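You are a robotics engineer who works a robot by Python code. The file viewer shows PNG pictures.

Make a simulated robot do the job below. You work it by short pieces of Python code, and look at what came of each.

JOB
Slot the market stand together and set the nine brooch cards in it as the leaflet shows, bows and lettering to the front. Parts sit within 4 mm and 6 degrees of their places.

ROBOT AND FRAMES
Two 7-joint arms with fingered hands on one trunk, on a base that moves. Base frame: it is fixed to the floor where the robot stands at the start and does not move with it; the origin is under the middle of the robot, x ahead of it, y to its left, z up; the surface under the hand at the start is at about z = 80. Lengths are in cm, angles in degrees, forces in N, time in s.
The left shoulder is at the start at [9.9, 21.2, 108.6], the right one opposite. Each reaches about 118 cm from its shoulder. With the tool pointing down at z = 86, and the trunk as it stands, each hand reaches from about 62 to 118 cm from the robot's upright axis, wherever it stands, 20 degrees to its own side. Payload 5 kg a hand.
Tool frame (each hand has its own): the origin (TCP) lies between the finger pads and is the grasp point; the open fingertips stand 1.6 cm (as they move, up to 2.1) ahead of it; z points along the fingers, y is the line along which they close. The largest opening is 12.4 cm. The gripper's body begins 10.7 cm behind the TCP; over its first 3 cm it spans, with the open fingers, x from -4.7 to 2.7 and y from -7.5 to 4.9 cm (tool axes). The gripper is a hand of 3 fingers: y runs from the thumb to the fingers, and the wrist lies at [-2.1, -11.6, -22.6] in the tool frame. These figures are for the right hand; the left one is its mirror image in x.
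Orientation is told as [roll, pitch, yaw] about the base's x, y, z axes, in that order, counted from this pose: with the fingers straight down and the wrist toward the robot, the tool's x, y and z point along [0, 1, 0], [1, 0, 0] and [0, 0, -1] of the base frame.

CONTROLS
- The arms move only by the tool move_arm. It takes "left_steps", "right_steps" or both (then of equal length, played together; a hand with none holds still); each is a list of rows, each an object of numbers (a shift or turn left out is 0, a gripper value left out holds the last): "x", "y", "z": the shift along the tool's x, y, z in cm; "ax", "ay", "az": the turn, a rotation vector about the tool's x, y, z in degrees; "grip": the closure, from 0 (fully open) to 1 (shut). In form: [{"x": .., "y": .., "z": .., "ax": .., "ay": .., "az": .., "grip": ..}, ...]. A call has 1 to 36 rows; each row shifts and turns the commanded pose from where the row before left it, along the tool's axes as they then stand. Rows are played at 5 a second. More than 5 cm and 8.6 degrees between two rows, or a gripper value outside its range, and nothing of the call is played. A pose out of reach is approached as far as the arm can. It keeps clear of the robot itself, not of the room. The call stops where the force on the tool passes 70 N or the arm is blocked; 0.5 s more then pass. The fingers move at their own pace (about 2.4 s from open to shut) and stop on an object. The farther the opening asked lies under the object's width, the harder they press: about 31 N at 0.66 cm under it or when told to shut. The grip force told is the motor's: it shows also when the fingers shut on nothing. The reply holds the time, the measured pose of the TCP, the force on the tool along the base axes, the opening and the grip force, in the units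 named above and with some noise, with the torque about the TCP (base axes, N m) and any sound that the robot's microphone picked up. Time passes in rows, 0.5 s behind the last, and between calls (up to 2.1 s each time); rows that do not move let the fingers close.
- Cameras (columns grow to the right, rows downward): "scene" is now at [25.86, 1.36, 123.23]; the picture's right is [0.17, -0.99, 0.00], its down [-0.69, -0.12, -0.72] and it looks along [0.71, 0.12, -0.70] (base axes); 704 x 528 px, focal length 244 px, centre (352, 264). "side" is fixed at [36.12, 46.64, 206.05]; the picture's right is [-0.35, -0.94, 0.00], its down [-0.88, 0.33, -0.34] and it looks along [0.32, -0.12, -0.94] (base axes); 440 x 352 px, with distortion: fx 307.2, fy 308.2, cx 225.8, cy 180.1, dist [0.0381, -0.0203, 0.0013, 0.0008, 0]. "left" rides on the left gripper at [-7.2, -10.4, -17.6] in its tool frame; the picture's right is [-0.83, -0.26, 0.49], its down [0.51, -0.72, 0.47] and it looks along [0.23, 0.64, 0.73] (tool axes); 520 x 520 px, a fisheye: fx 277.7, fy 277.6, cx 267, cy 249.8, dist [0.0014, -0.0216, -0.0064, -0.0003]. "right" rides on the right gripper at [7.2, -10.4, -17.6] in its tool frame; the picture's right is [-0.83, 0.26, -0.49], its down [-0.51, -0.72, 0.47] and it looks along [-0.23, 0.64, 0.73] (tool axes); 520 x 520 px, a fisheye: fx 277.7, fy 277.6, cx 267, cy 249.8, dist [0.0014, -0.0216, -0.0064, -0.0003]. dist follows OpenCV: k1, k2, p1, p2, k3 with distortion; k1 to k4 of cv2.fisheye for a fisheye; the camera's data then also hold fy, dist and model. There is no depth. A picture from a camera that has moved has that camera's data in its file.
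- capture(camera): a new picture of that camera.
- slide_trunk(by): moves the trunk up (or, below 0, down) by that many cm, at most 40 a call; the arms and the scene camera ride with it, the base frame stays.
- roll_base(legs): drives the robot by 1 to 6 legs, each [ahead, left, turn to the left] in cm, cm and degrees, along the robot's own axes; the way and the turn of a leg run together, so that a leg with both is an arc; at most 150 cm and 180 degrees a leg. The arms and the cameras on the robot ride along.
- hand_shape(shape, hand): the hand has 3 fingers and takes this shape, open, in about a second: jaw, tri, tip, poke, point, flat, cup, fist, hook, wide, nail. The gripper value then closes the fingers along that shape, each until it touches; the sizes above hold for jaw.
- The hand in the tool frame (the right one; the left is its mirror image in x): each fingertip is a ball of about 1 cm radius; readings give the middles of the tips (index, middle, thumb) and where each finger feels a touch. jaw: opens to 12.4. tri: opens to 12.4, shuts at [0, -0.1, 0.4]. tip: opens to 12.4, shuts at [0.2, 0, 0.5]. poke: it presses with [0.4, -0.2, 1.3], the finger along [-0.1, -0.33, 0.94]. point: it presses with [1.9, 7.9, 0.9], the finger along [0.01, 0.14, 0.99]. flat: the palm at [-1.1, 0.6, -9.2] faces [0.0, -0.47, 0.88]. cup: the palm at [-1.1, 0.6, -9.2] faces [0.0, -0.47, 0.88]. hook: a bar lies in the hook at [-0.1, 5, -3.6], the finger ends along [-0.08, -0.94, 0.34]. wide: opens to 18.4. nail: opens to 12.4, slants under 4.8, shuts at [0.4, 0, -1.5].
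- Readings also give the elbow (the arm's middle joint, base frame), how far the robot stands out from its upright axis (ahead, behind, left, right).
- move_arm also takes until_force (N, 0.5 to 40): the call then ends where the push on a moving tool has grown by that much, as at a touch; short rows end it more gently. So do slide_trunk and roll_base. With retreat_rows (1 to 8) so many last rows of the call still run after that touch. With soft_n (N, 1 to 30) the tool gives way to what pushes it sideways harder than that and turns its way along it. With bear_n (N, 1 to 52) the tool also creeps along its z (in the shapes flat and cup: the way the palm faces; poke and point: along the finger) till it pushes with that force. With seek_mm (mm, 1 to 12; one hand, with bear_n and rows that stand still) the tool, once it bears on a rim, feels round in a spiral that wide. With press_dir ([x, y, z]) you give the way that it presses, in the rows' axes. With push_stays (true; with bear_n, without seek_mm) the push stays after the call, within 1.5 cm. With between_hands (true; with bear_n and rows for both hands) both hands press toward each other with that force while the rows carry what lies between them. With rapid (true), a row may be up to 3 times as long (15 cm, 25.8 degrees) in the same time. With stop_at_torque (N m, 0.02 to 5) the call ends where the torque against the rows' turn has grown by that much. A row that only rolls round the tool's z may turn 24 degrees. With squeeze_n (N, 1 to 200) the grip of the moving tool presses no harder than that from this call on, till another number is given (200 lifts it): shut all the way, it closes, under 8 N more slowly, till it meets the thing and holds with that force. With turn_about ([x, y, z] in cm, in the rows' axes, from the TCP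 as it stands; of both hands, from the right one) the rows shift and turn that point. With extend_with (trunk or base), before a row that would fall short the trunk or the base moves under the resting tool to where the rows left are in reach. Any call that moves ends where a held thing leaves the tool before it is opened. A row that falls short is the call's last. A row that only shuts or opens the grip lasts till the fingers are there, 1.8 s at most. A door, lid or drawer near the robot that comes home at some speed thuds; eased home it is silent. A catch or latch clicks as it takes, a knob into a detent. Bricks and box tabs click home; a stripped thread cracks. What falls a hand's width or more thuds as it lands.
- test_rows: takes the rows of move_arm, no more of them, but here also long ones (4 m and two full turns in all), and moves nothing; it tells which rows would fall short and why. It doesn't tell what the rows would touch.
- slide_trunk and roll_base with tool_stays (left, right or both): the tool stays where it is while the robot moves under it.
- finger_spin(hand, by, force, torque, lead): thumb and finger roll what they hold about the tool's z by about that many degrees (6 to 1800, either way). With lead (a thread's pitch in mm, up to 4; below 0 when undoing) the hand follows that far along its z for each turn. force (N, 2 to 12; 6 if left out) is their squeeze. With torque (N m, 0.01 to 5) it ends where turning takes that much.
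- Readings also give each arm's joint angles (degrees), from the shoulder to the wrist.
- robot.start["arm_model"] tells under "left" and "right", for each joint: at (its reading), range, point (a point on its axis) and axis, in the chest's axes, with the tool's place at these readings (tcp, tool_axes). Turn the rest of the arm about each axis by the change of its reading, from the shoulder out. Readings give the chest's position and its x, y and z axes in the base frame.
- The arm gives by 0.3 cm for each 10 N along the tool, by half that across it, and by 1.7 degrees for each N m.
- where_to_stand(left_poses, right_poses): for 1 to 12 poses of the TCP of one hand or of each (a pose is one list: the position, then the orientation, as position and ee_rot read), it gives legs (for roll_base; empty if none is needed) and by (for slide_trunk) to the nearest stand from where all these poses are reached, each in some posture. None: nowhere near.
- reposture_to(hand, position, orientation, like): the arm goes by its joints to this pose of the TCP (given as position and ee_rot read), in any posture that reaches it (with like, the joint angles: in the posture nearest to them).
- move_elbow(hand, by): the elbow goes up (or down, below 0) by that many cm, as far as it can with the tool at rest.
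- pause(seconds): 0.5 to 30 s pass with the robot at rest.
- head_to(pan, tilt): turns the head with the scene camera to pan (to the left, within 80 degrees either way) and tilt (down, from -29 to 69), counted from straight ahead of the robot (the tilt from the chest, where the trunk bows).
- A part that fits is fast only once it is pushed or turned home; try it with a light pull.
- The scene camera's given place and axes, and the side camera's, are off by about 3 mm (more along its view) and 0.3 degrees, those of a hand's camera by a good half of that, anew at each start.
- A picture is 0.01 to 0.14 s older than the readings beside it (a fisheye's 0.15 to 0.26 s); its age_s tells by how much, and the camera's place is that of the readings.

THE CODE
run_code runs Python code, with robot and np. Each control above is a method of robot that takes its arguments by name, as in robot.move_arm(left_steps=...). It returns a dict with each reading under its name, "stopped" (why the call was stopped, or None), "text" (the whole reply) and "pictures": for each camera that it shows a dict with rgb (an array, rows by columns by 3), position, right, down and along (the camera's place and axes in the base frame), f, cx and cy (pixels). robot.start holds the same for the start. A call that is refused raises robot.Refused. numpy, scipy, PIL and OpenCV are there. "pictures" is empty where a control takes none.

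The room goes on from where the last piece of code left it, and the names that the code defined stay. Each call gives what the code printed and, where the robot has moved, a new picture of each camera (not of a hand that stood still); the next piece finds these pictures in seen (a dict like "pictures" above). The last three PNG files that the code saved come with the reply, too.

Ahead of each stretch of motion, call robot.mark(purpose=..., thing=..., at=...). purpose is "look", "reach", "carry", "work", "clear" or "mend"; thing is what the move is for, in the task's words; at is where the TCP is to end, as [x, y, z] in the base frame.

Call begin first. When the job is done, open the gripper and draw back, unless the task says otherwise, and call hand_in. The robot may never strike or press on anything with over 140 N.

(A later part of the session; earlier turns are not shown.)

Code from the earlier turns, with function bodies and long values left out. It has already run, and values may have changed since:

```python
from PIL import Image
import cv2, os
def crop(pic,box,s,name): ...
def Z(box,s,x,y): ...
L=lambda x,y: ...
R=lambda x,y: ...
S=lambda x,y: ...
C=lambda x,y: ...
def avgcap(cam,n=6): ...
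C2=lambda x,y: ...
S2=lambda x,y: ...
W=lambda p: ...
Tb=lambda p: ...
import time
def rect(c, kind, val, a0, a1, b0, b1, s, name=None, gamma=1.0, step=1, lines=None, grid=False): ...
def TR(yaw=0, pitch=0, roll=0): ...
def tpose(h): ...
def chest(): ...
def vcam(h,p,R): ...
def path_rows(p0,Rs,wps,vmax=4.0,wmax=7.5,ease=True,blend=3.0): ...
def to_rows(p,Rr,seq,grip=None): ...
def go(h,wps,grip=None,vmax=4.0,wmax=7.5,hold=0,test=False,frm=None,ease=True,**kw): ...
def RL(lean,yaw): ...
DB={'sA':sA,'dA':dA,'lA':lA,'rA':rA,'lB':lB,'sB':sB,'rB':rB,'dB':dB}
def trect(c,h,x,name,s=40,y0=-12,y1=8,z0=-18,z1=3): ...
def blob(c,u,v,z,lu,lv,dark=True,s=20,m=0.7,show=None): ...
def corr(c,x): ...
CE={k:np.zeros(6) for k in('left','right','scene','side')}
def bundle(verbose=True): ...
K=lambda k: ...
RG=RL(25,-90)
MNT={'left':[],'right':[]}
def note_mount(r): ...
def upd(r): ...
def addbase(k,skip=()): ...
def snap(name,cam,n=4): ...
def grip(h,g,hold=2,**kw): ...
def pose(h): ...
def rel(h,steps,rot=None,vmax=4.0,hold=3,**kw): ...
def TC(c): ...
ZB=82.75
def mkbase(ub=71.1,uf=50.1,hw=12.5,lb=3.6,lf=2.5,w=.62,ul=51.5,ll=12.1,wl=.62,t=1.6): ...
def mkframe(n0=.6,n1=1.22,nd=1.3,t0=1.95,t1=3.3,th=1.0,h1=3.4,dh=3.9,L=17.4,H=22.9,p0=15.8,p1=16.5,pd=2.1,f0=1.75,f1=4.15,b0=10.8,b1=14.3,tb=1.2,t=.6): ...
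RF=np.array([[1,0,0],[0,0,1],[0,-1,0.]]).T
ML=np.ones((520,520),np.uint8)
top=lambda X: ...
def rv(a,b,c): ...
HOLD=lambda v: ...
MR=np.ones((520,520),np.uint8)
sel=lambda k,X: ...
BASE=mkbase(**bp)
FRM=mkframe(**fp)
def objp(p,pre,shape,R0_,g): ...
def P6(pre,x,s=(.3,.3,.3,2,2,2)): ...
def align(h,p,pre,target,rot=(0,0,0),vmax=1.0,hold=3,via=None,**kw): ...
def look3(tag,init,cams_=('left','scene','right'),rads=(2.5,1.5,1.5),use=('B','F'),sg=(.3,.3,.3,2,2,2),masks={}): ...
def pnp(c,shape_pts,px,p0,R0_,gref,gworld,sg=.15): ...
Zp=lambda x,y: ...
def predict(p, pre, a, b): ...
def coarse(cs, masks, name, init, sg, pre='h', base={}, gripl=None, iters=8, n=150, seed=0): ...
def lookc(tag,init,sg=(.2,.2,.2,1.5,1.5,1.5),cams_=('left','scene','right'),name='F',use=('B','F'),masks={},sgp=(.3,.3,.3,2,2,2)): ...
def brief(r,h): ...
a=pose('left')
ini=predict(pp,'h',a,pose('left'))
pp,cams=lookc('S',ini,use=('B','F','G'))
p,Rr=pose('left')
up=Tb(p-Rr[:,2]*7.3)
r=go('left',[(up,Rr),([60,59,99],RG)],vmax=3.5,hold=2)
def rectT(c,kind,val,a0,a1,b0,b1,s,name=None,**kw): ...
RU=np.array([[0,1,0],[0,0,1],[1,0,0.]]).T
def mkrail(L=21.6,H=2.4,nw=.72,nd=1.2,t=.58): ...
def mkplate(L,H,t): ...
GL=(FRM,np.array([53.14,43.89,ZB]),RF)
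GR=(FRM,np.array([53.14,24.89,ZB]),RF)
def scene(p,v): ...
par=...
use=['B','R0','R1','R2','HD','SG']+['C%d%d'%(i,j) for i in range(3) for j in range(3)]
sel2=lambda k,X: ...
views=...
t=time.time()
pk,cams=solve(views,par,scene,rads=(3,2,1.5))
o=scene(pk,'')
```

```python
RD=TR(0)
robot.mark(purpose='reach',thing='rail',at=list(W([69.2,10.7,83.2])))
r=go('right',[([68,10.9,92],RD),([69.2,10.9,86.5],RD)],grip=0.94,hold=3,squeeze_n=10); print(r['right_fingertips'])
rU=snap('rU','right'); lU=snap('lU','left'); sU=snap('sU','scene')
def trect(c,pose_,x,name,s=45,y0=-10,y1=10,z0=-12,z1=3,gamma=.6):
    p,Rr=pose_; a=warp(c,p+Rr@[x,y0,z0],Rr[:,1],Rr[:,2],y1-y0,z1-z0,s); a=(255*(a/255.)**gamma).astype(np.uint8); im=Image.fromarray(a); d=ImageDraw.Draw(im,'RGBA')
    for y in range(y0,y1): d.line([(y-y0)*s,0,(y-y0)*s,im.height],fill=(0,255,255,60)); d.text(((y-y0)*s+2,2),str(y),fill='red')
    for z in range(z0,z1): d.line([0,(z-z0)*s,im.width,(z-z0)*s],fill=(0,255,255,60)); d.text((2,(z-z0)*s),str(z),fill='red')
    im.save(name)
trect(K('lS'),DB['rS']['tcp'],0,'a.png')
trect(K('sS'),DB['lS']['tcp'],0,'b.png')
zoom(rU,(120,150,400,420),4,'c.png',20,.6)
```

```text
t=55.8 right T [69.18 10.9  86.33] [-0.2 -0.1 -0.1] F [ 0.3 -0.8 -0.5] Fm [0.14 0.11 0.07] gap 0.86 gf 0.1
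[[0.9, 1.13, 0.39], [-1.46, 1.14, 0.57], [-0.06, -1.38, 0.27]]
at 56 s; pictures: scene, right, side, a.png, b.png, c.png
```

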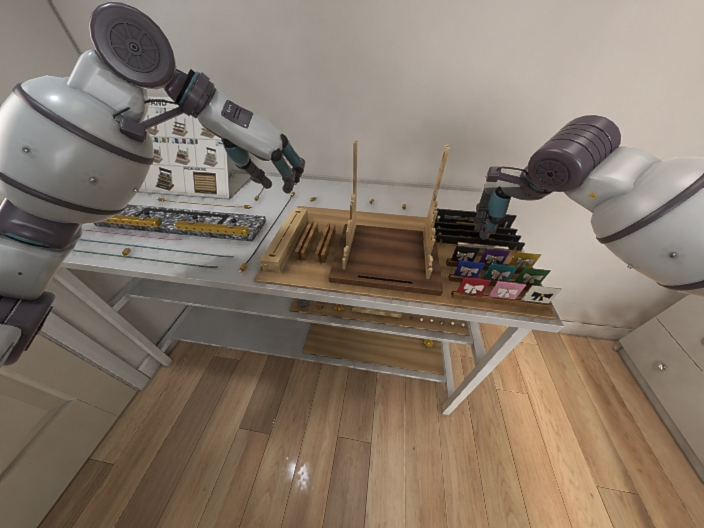

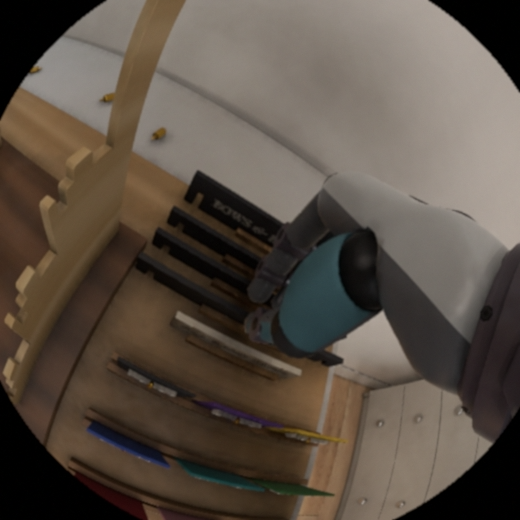

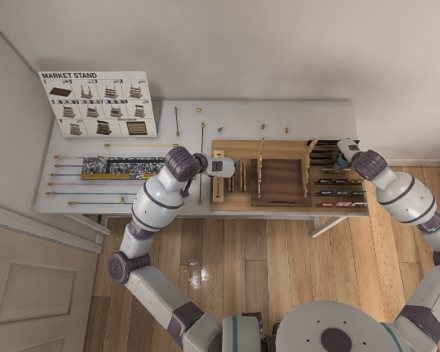

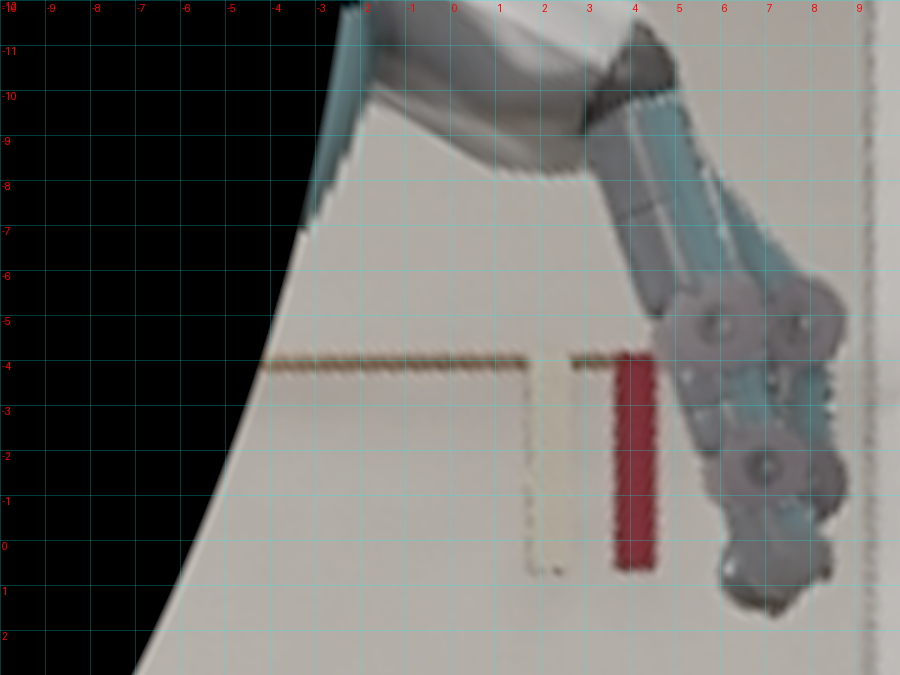

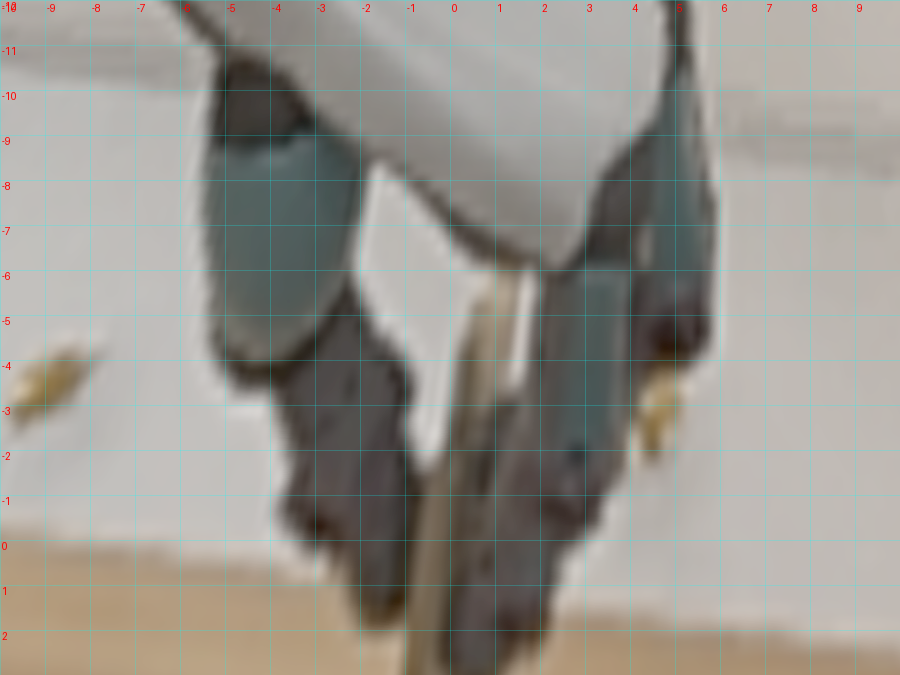

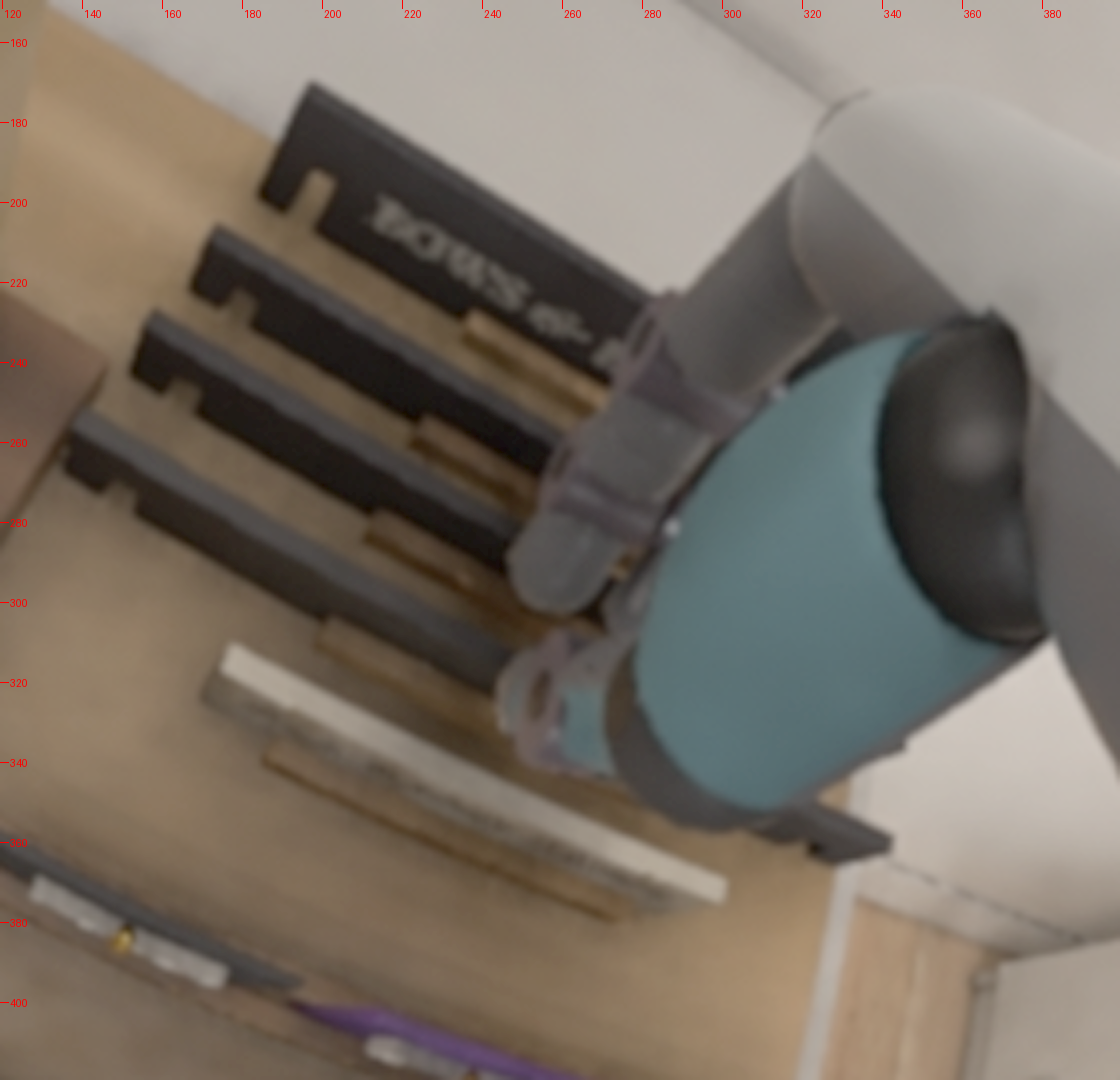

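```python
RAIL=mkrail(21.8,2.2,.76,1.1); HDR=mkrail(21.8,4.05,.76,2.1); SIGN=mkplate(12.0,2.45,.58); Z0=81.12
KIT={'R0':(RAIL,np.array([69.2,10.73,Z0]),RU),'R1':(RAIL,np.array([72.19,10.73,Z0]),RU),'R2':(RAIL,np.array([75.17,10.73,Z0]),RU),'HD':(HDR,np.array([79.0,10.73,Z0]),RU),'SG':(SIGN,np.array([66.15,10.73,Z0]),RU)}
for i,u in enumerate((69.2,72.19,75.17,79.0,66.15)): KIT['h%d'%i]=(mkplate(8.8,.7,2.0),np.array([u,10.73,Z0]),RU)
ASM={'B':BASE,'GL':GL,'GR':GR}
MRc=np.ones((520,520),np.uint8)
cv2.fillPoly(MRc,[np.array([[520,235],[470,225],[350,165],[318,178],[280,220],[255,255],[243,290],[240,330],[262,348],[300,362],[335,345],[385,320],[455,400],[470,450],[520,450]])],0)
def scene(p,v): return {**ASM,**KIT}
_,cs=solve({'r':dict(c=TC(rU),mask=MRc,use=['B','GR','R0','R1','R2','HD','SG'],sel=sel2)},{},scene)
def camtcp(c,h):
    # TCP (table frame) implied by a located, mount-corrected camera
    M=camR(c); o=np.mean([m[0] for m in MNT[h]],0); A=Rot.from_matrix(np.array([m[1] for m in MNT[h]])).mean().as_matrix()
    Q=rv(*CE[h][3:]); M0=Q.T@M; p0=np.array(c['position'])-M0.T@CE[h][:3]
    return p0+M0.T@o,M0.T@A
p,Rr=camtcp(cs['r'],'right'); print(p.round(2),R2e(Rr).round(2),tpose('right'))
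tips=np.array(rU['tips'])@Rr.T+p; print(tips.round(2))
im=zoom(rU,(210,240,320,360),9,None,10,.6); d=ImageDraw.Draw(im)
for t_ in tips:
    dv=t_-cs['r']['position']; dv/=np.linalg.norm(dv); e1=np.cross(dv,[0,0,1]); e1/=np.linalg.norm(e1); e2=np.cross(dv,e1)
    for a_ in np.linspace(0,6.28,40):
        q=proj(cs['r'],t_+.9*(np.cos(a_)*e1+np.sin(a_)*e2)); x=(q[0]-210+.5)*9;y=(q[1]-240+.5)*9; d.ellipse([x-1,y-1,x+1,y+1],fill=(0,255,0))
im.save('a.png')
draw(cs['r'],[scene(0,0)[k] for k in ['B','GR','R0','R1','R2','HD','SG']],(0,100,360,400),3.5,'b.png',MRc,.6,list(scene(0,0).values()))
```

```text
r [-0.12  0.09 -0.13 -0.12 -0.21 -0.12]
   {'r:B': '133/0.24', 'r:GR': '277/0.25', 'r:R0': '149/0.13', 'r:R1': '109/0.13', 'r:R2': '113/0.13', 'r:HD': '135/0.63', 'r:SG': '119/0.61'}
[69.11 11.   86.29] [-0.33 -0.24 -0.22] (array([69.18, 10.9 , 86.33]), array([-0.2, -0.1, -0.1]))
[[70.25 11.89 85.9 ]
 [70.25  9.53 85.73]
 [67.73 10.94 86.01]]
at 56 s; pictures: a.png, b.png
```

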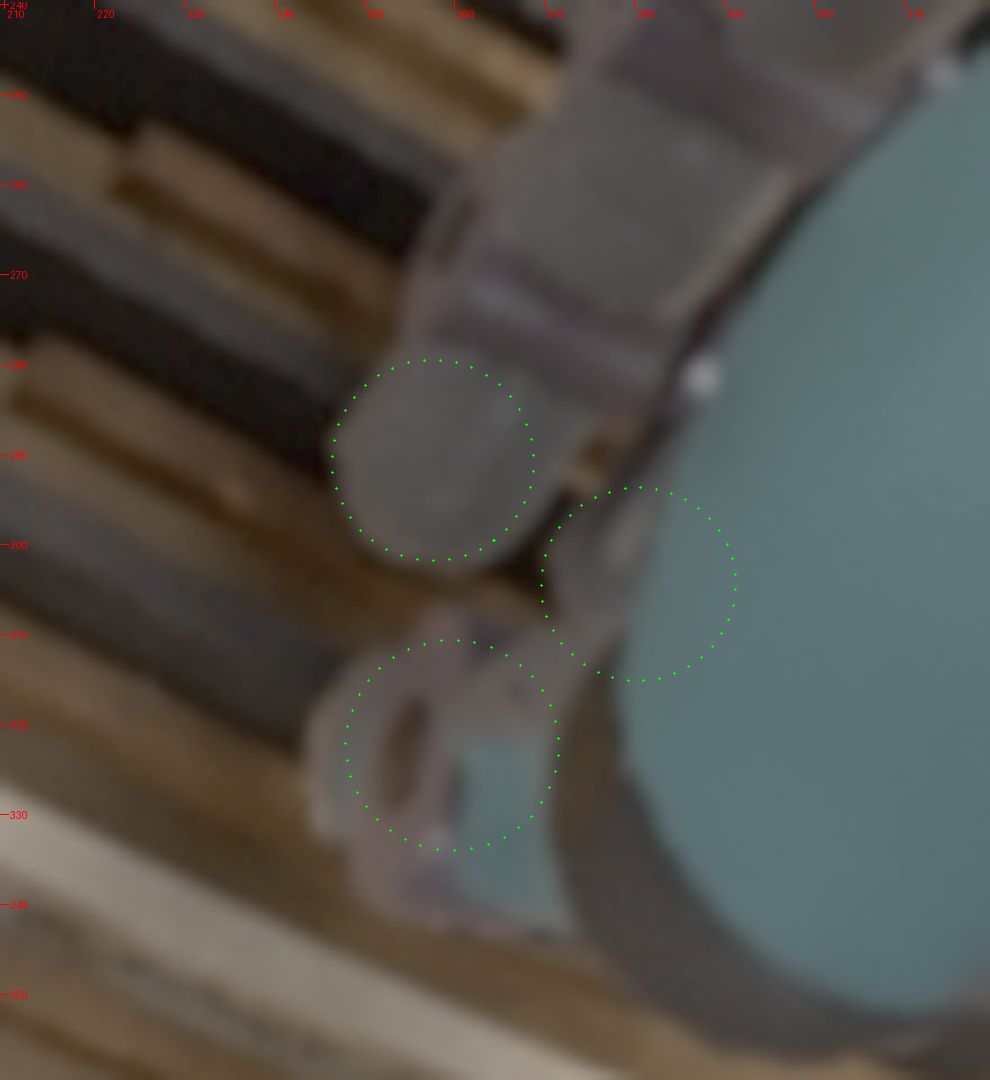

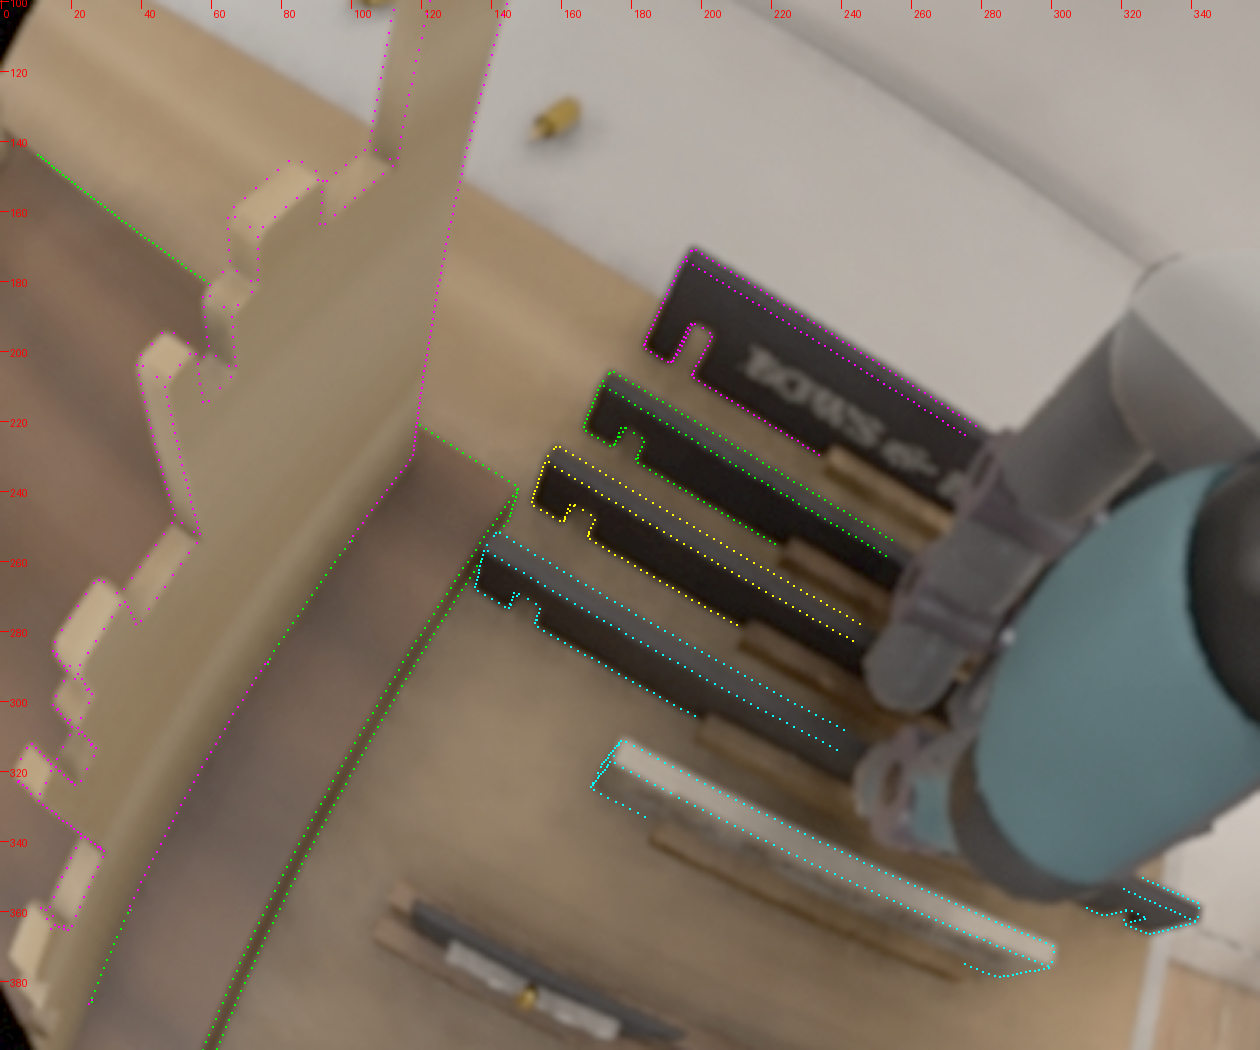

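```python
r=rel('right',[[.2,-.2,-1.5],[.2,-.2,-3.3]],vmax=.5,hold=2,grip=0.91,until_force=1.5); print(r['right_fingertips'])
rV=snap('rV','right')
zoom(rV,(120,150,400,420),4,'c.png',20,.6)
```

```text
t=57.8 right T [69.32 10.73 84.15] [-0.1 -0.1 -0.1] F [ 0.4  0.1 -0.5] gap 1.12 gf 0.0 STOP stopped in row 8 (right hand): the force on the tool changed by as much as was asked; the commanded pose now l
[[0.84, 1.54, 0.52], [-1.47, 1.48, 0.5], [0.02, -1.55, 0.29]]
at 58 s; pictures: scene, right, side, c.png
```

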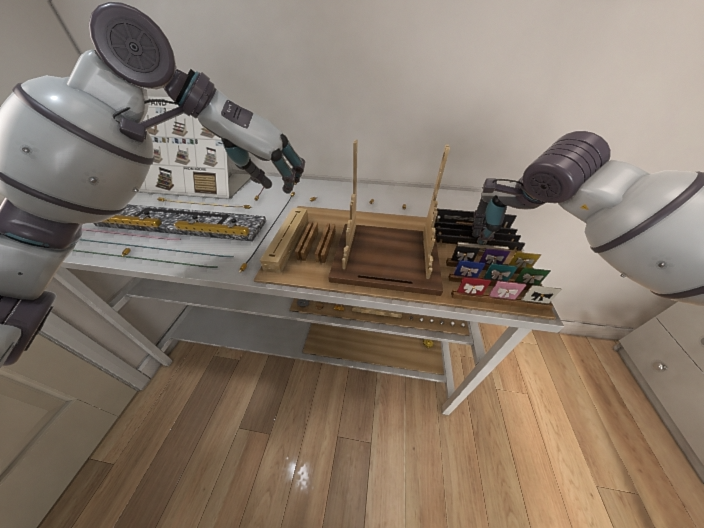

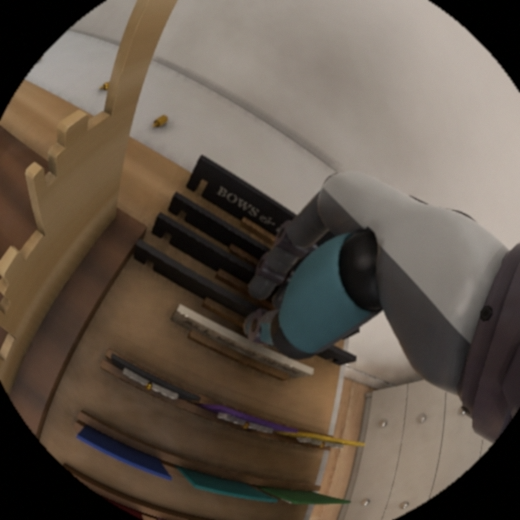

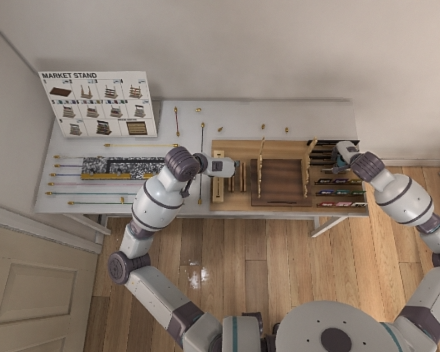

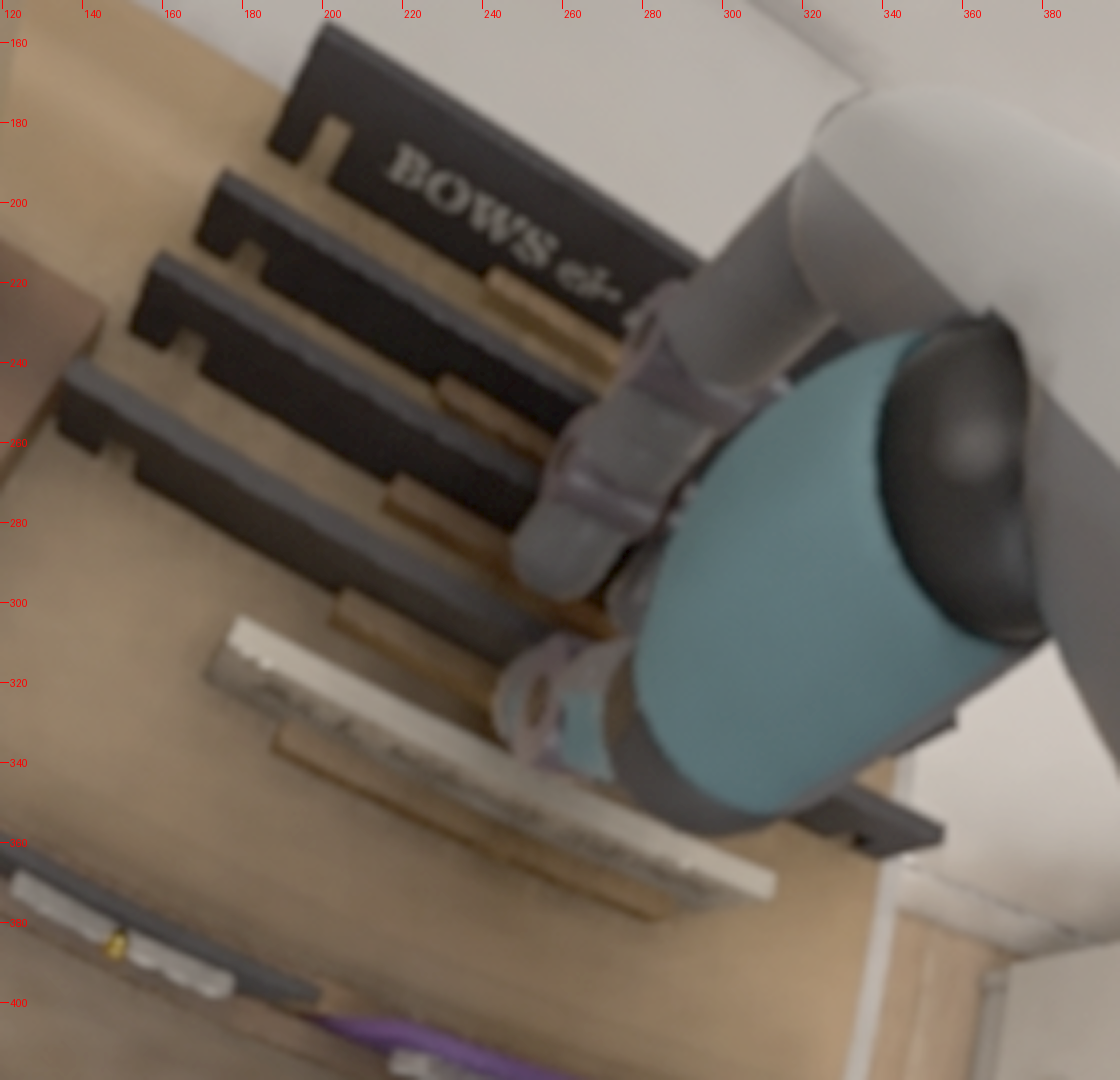

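```python
r=rel('right',[[-.05,0,-1.15]],vmax=.25,hold=2,until_force=2.5); print(r['right_fingertips'])
```

```text
t=59.0 right T [69.3  10.64 84.01] [-0.1 -0.2 -0.1] F [-1.   0.   0.7] gap 1.13 gf 0.2 STOP stopped in row 4 (right hand): the force on the tool changed by as much as was asked; the commanded pose now l
    {'right_touch': [None, [-1.66, 2.94, 0.67], None]}
[[0.84, 1.54, 0.52], [-1.47, 1.48, 0.5], [0.02, -1.55, 0.29]]
at 59 s; pictures: scene, side
```

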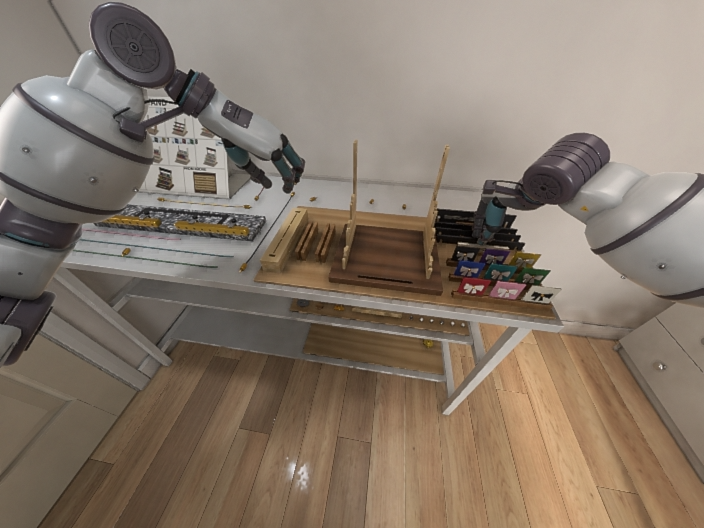

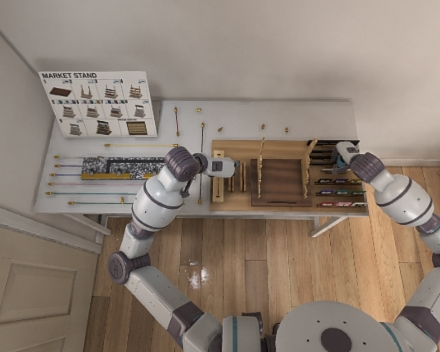

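```python
def toolcam(c,h):
    t=TC(c); p,Rr=camtcp(t,h); t['position']=(t['position']-p)@Rr
    for k in('right','down','along'): t[k]=t[k]@Rr
    return t
zoom(DB['lF'],(190,190,310,360),6,'a.png',10,.5)
zoom(rV,(225,205,325,355),7,'b.png',10,.5)
def side_rect(t,x,name,s=70,y0=-6,y1=7,z0=-8,z1=3):
    a=warp(t,[x,y0,z0],[0,1,0],[0,0,1],y1-y0,z1-z0,s); a=(255*(a/255.)**.5).astype(np.uint8); im=Image.fromarray(a); d=ImageDraw.Draw(im,'RGBA')
    for y in range(y0,y1): d.line([(y-y0)*s,0,(y-y0)*s,im.height],fill=(0,255,255,60)); d.text(((y-y0)*s+2,2),str(y),fill='red')
    for z in range(z0,z1): d.line([0,(z-z0)*s,im.width,(z-z0)*s],fill=(0,255,255,60)); d.text((2,(z-z0)*s),str(z),fill='red')
    im.save(name)
side_rect(toolcam(rV,'right'),1.8,'c.png')
```

```text
at 59 s; pictures: a.png, b.png, c.png
```

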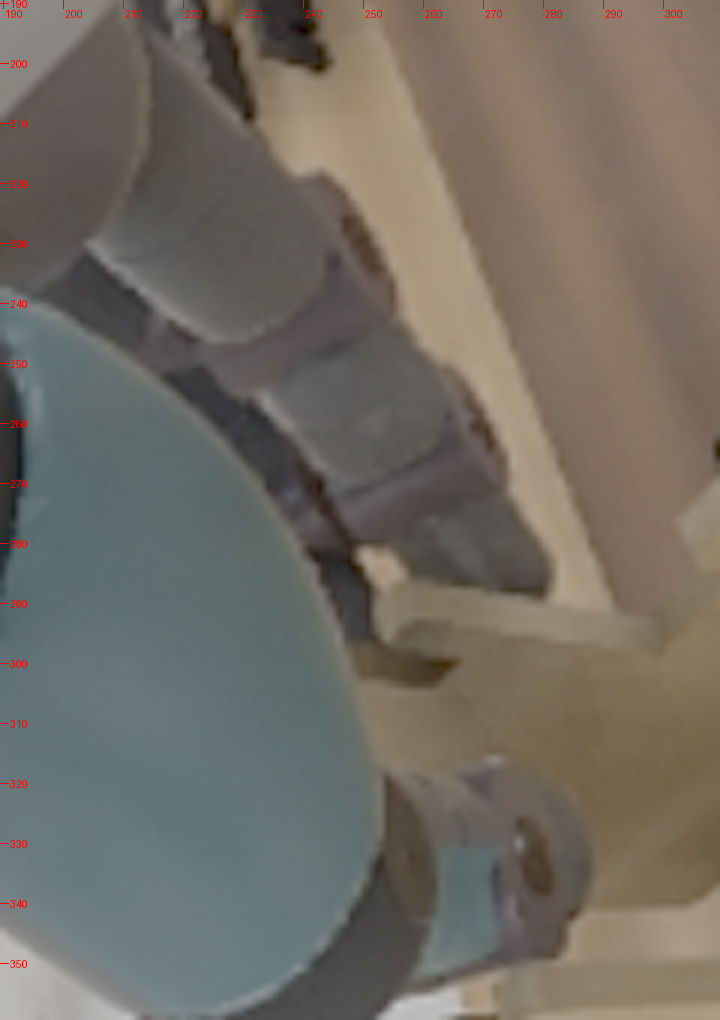

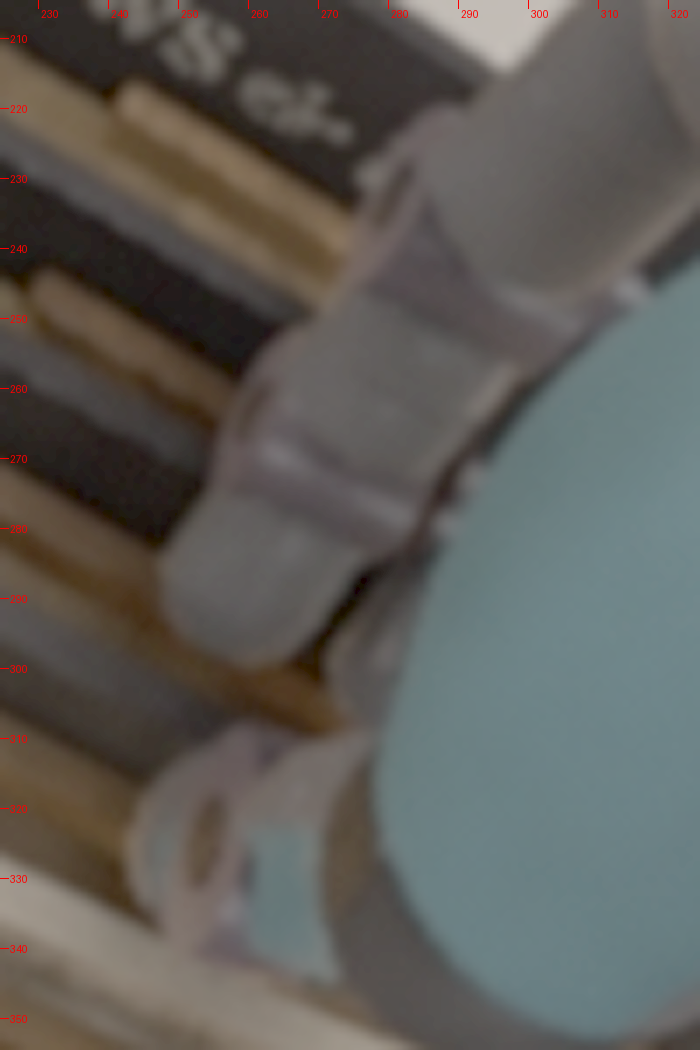

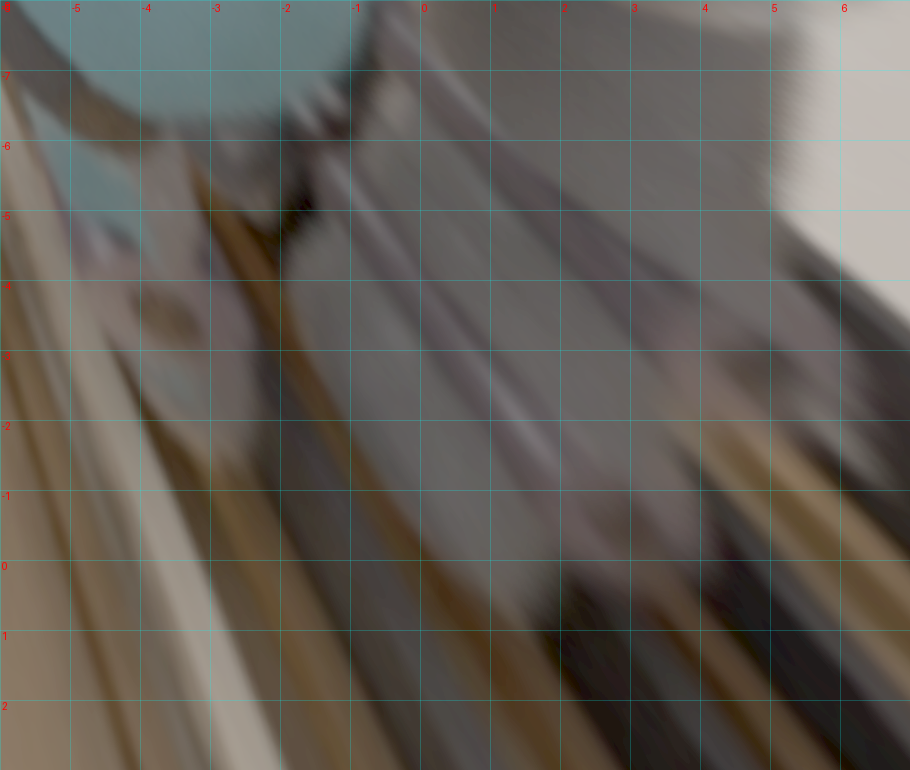

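```python
robot.mark(purpose='reach',thing='rail',at=list(W([69.2,10.5,83.2])))
RD6=RL(6,0)
r=go('right',[([69.25,10.6,85.5],RD),([68.9,10.5,89],RD6)],vmax=2.5)
r=upd(robot.hand_shape(shape='tip',hand='right')); brief(r,'right'); print(r['right_fingertips'])
r=grip('right',0.92,hold=0)
r=go('right',[([69.2,10.5,85.3],RD6)],vmax=2,hold=3); print(r['right_fingertips'])
rW=snap('rW','right')
side_rect(toolcam(rW,'right'),1.3,'c.png')
zoom(rW,(120,150,400,420),4,'b.png',20,.6)
```

```text
t=60.2 right T [69.   10.41 89.06] [ 0.5 -5.8 -0.1] F [ 0.2 -0.1  0.1] gap 1.13 gf 0.0
t=61.1 right T [69.   10.41 89.05] [ 0.4 -5.8 -0.1] F [ 0.6  0.2 -0.4] gap 11.19 gf 0.1
[[-0.02, 7.11, 0.28], [-1.29, -0.68, -5.29], [-0.01, -7.08, 0.28]]
t=64.6 right T [69.   10.41 89.04] [ 0.4 -5.7 -0.1] F [-0.2 -0.6  0.5] Fm [-0.08  0.   -0.06] gap 1.14 gf 0.1
   tips [[0.22, 1.44, 0.46], [-1.31, -0.45, -5.68], [0.03, -1.54, 0.38]] {}
t=66.2 right T [69.24 10.49 85.3 ] [-0.  -6.2  0. ] F [ 0.2  0.2 -0.3] Fm [-0.56 -0.02  0.14] gap 1.14 gf 0.0
[[0.29, 1.48, 0.51], [-1.31, -0.45, -5.68], [0.03, -1.54, 0.38]]
at 66 s; pictures: scene, right, side, c.png, b.png
```

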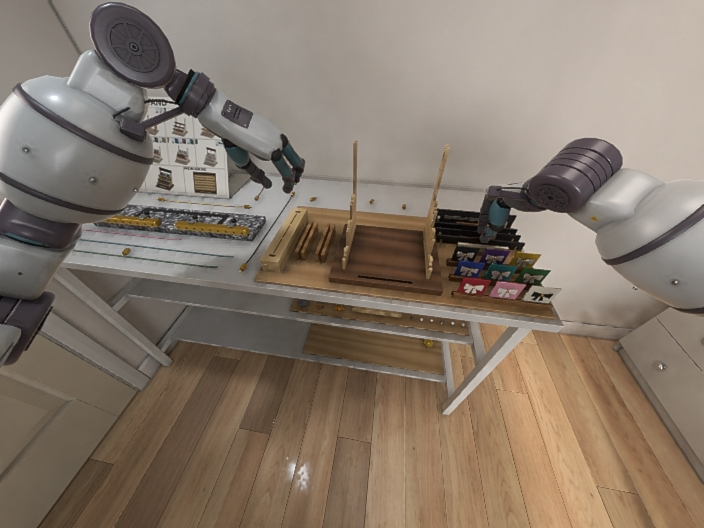

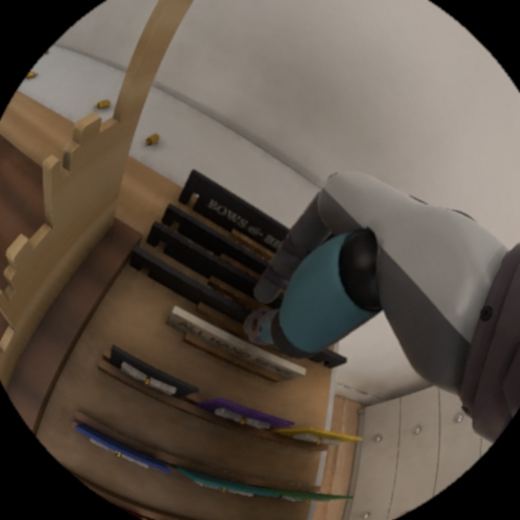

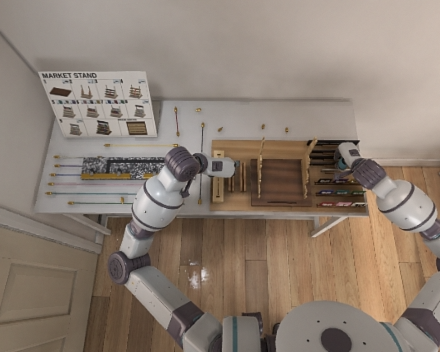

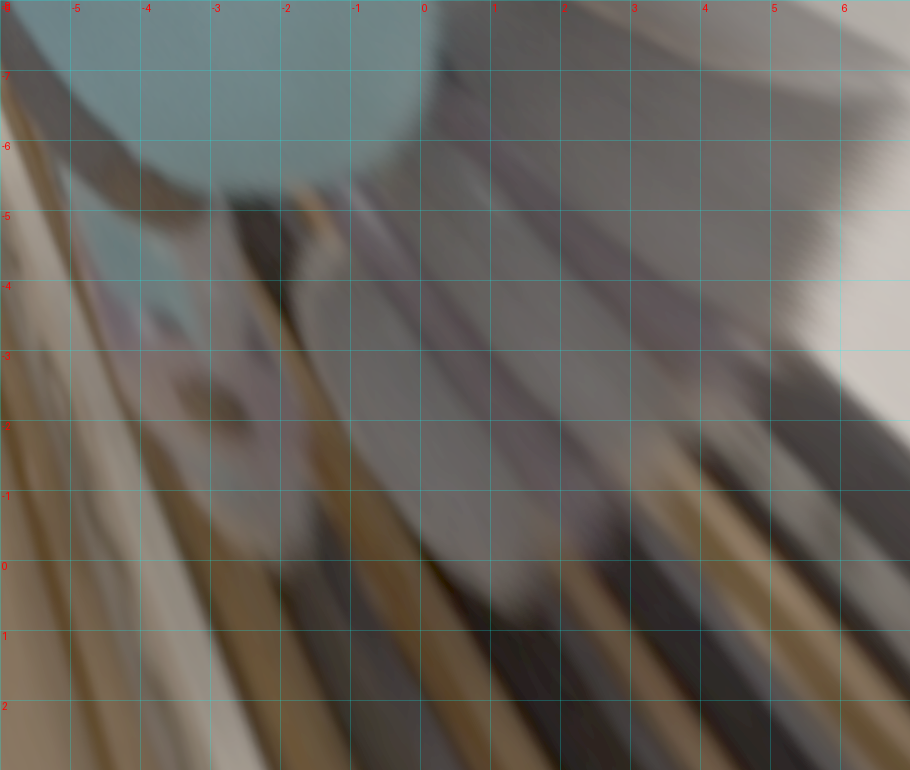

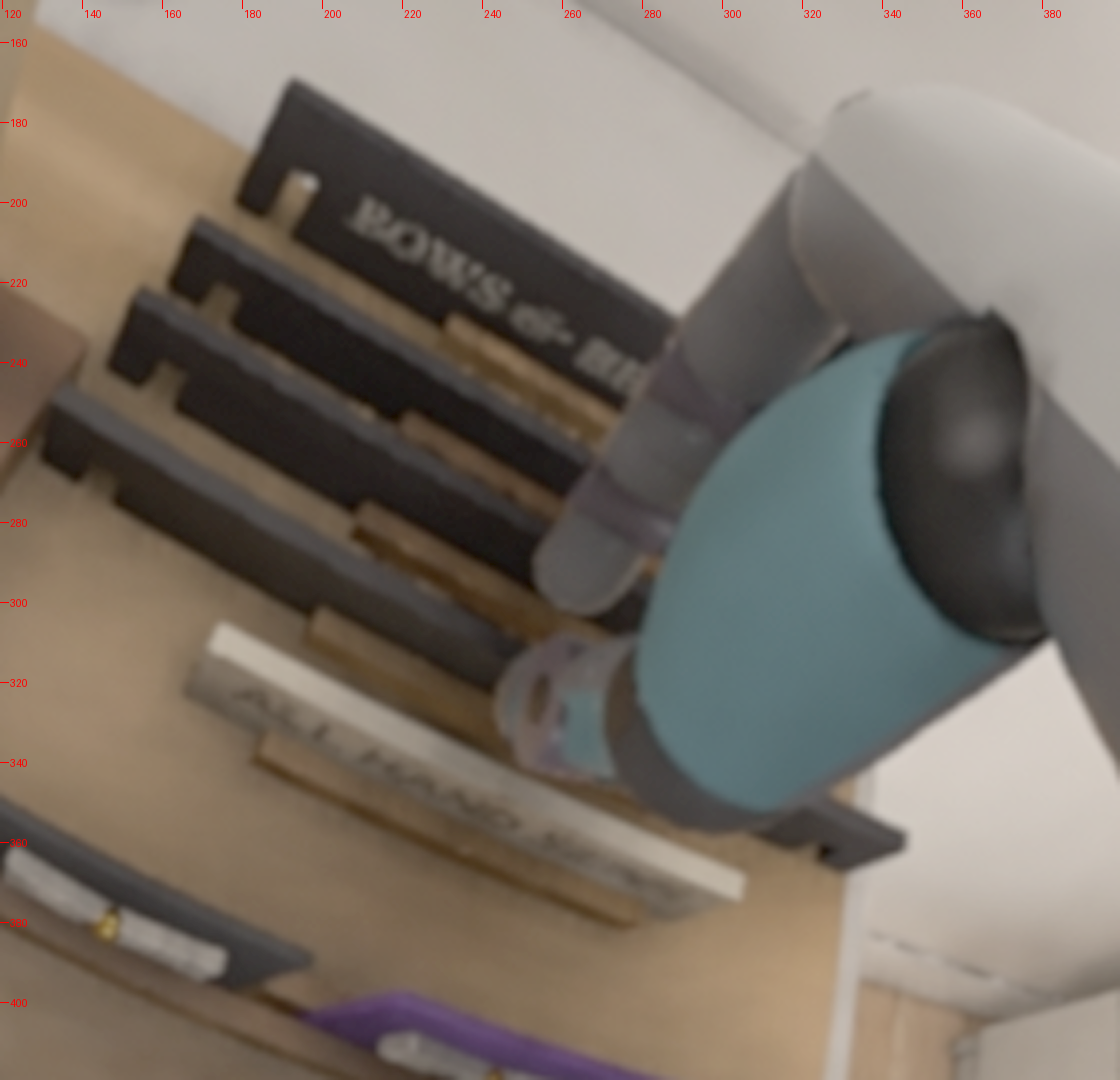

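```python
def locate(c,h,use,objs,mask):
    _,cs=solve({'r':dict(c=TC(c),mask=mask,use=use,sel=sel2)},{},lambda p,v:objs,verbose=False)
    return cs['r'],camtcp(cs['r'],h)
c,(p,Rr)=locate(rW,'right',['B','GR','R0','R1','R2','HD','SG'],{**ASM,**KIT},MRc); print(p.round(2),R2e(Rr).round(1))
r=rel('right',[[69.2-p[0],10.6-p[1],-.8],[69.2-p[0],10.6-p[1],82.9-p[2]]],rot=[0,0,-4],vmax=.3,hold=2,until_force=2.5); print(r['right_fingertips'])
```

```text
[69.18 10.5  85.36] [-0.2 -6.4 -0.1]
t=68.6 right T [69.37 10.8  83.26] [-0.2 -6.2 -2.9] F [0.5 0.5 1.4] gap 1.02 gf 0.0 STOP stopped in row 9 (right hand): the force on the tool changed by as much as was asked; the commanded pose now l
    {'right_touch': [None, None, [-0.01, -2.1, 0.36]]}
[[0.29, 1.48, 0.51], [-1.31, -0.45, -5.68], [-0.07, -1.48, 0.43]]
at 69 s; pictures: scene, right, side
```

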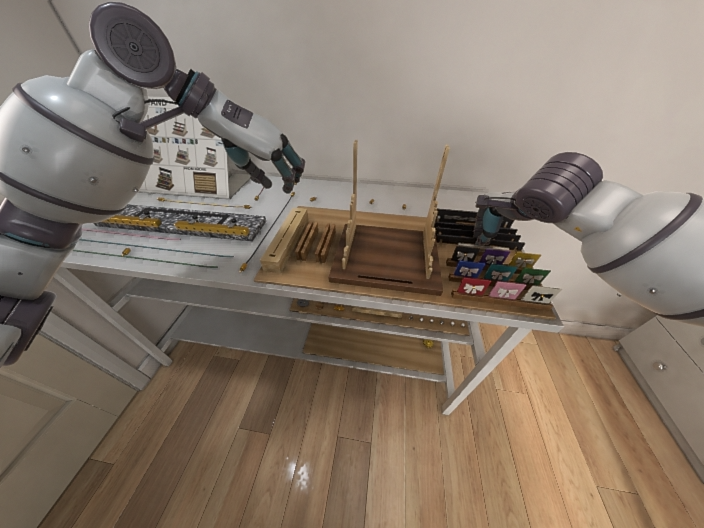

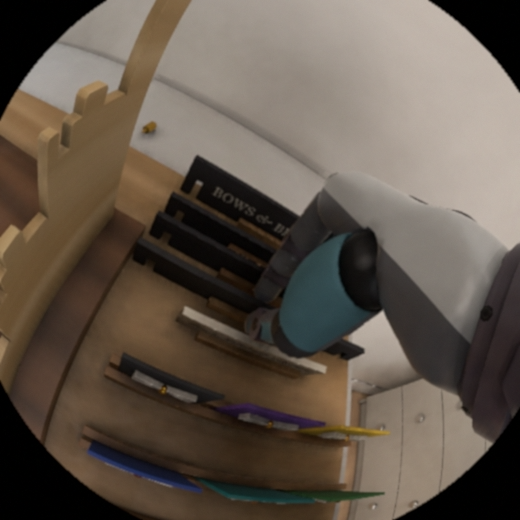

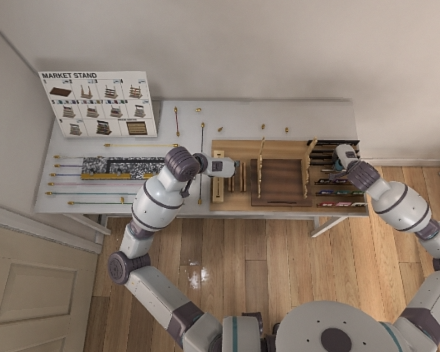

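```python
r=grip('right',1.0,hold=1,squeeze_n=10)
aG=pose('right')
robot.mark(purpose='carry',thing='rail',at=list(W([54.1,34.4,85.8])))
r=rel('right',[[0,0,1.5],[0,0,4.5]],vmax=1.2,hold=2); print(r['right_fingertips'])
rX=snap('rX','right')
zoom(rX,(60,150,420,450),3.3,'b.png',20,.6)
```

```text
t=72.7 right T [69.27 10.67 83.28] [-0.2 -6.2 -2.9] F [-0.4  0.4  1.9] Fm [-0.61  0.27  1.22] gap 0.78 gf 10.1
    {'right_touch': [[0.29, 0.29, 0.34], None, [0.08, -0.39, 0.52]]}
   tips [[0.27, 0.96, 0.39], [-1.27, -0.57, -6.48], [-0.05, -1.18, 0.27]] {'right_touch': [[0.29, 0.29, 0.34], None, [0.08, -0.39, 0.52]]}
t=76.0 right T [69.29 10.67 87.73] [-0.2 -6.2 -2.8] F [-0.1  0.5 -0.1] Fm [-0.95  0.06 -0.06] gap 0.81 gf 9.7
    {'right_touch': [[0.22, 0.28, 0.27], None, [0.1, -0.21, 0.42]]}
[[0.27, 0.96, 0.39], [-1.34, -0.31, -7.1], [-0.05, -1.18, 0.27]]
at 76 s; pictures: scene, right, side, b.png
```

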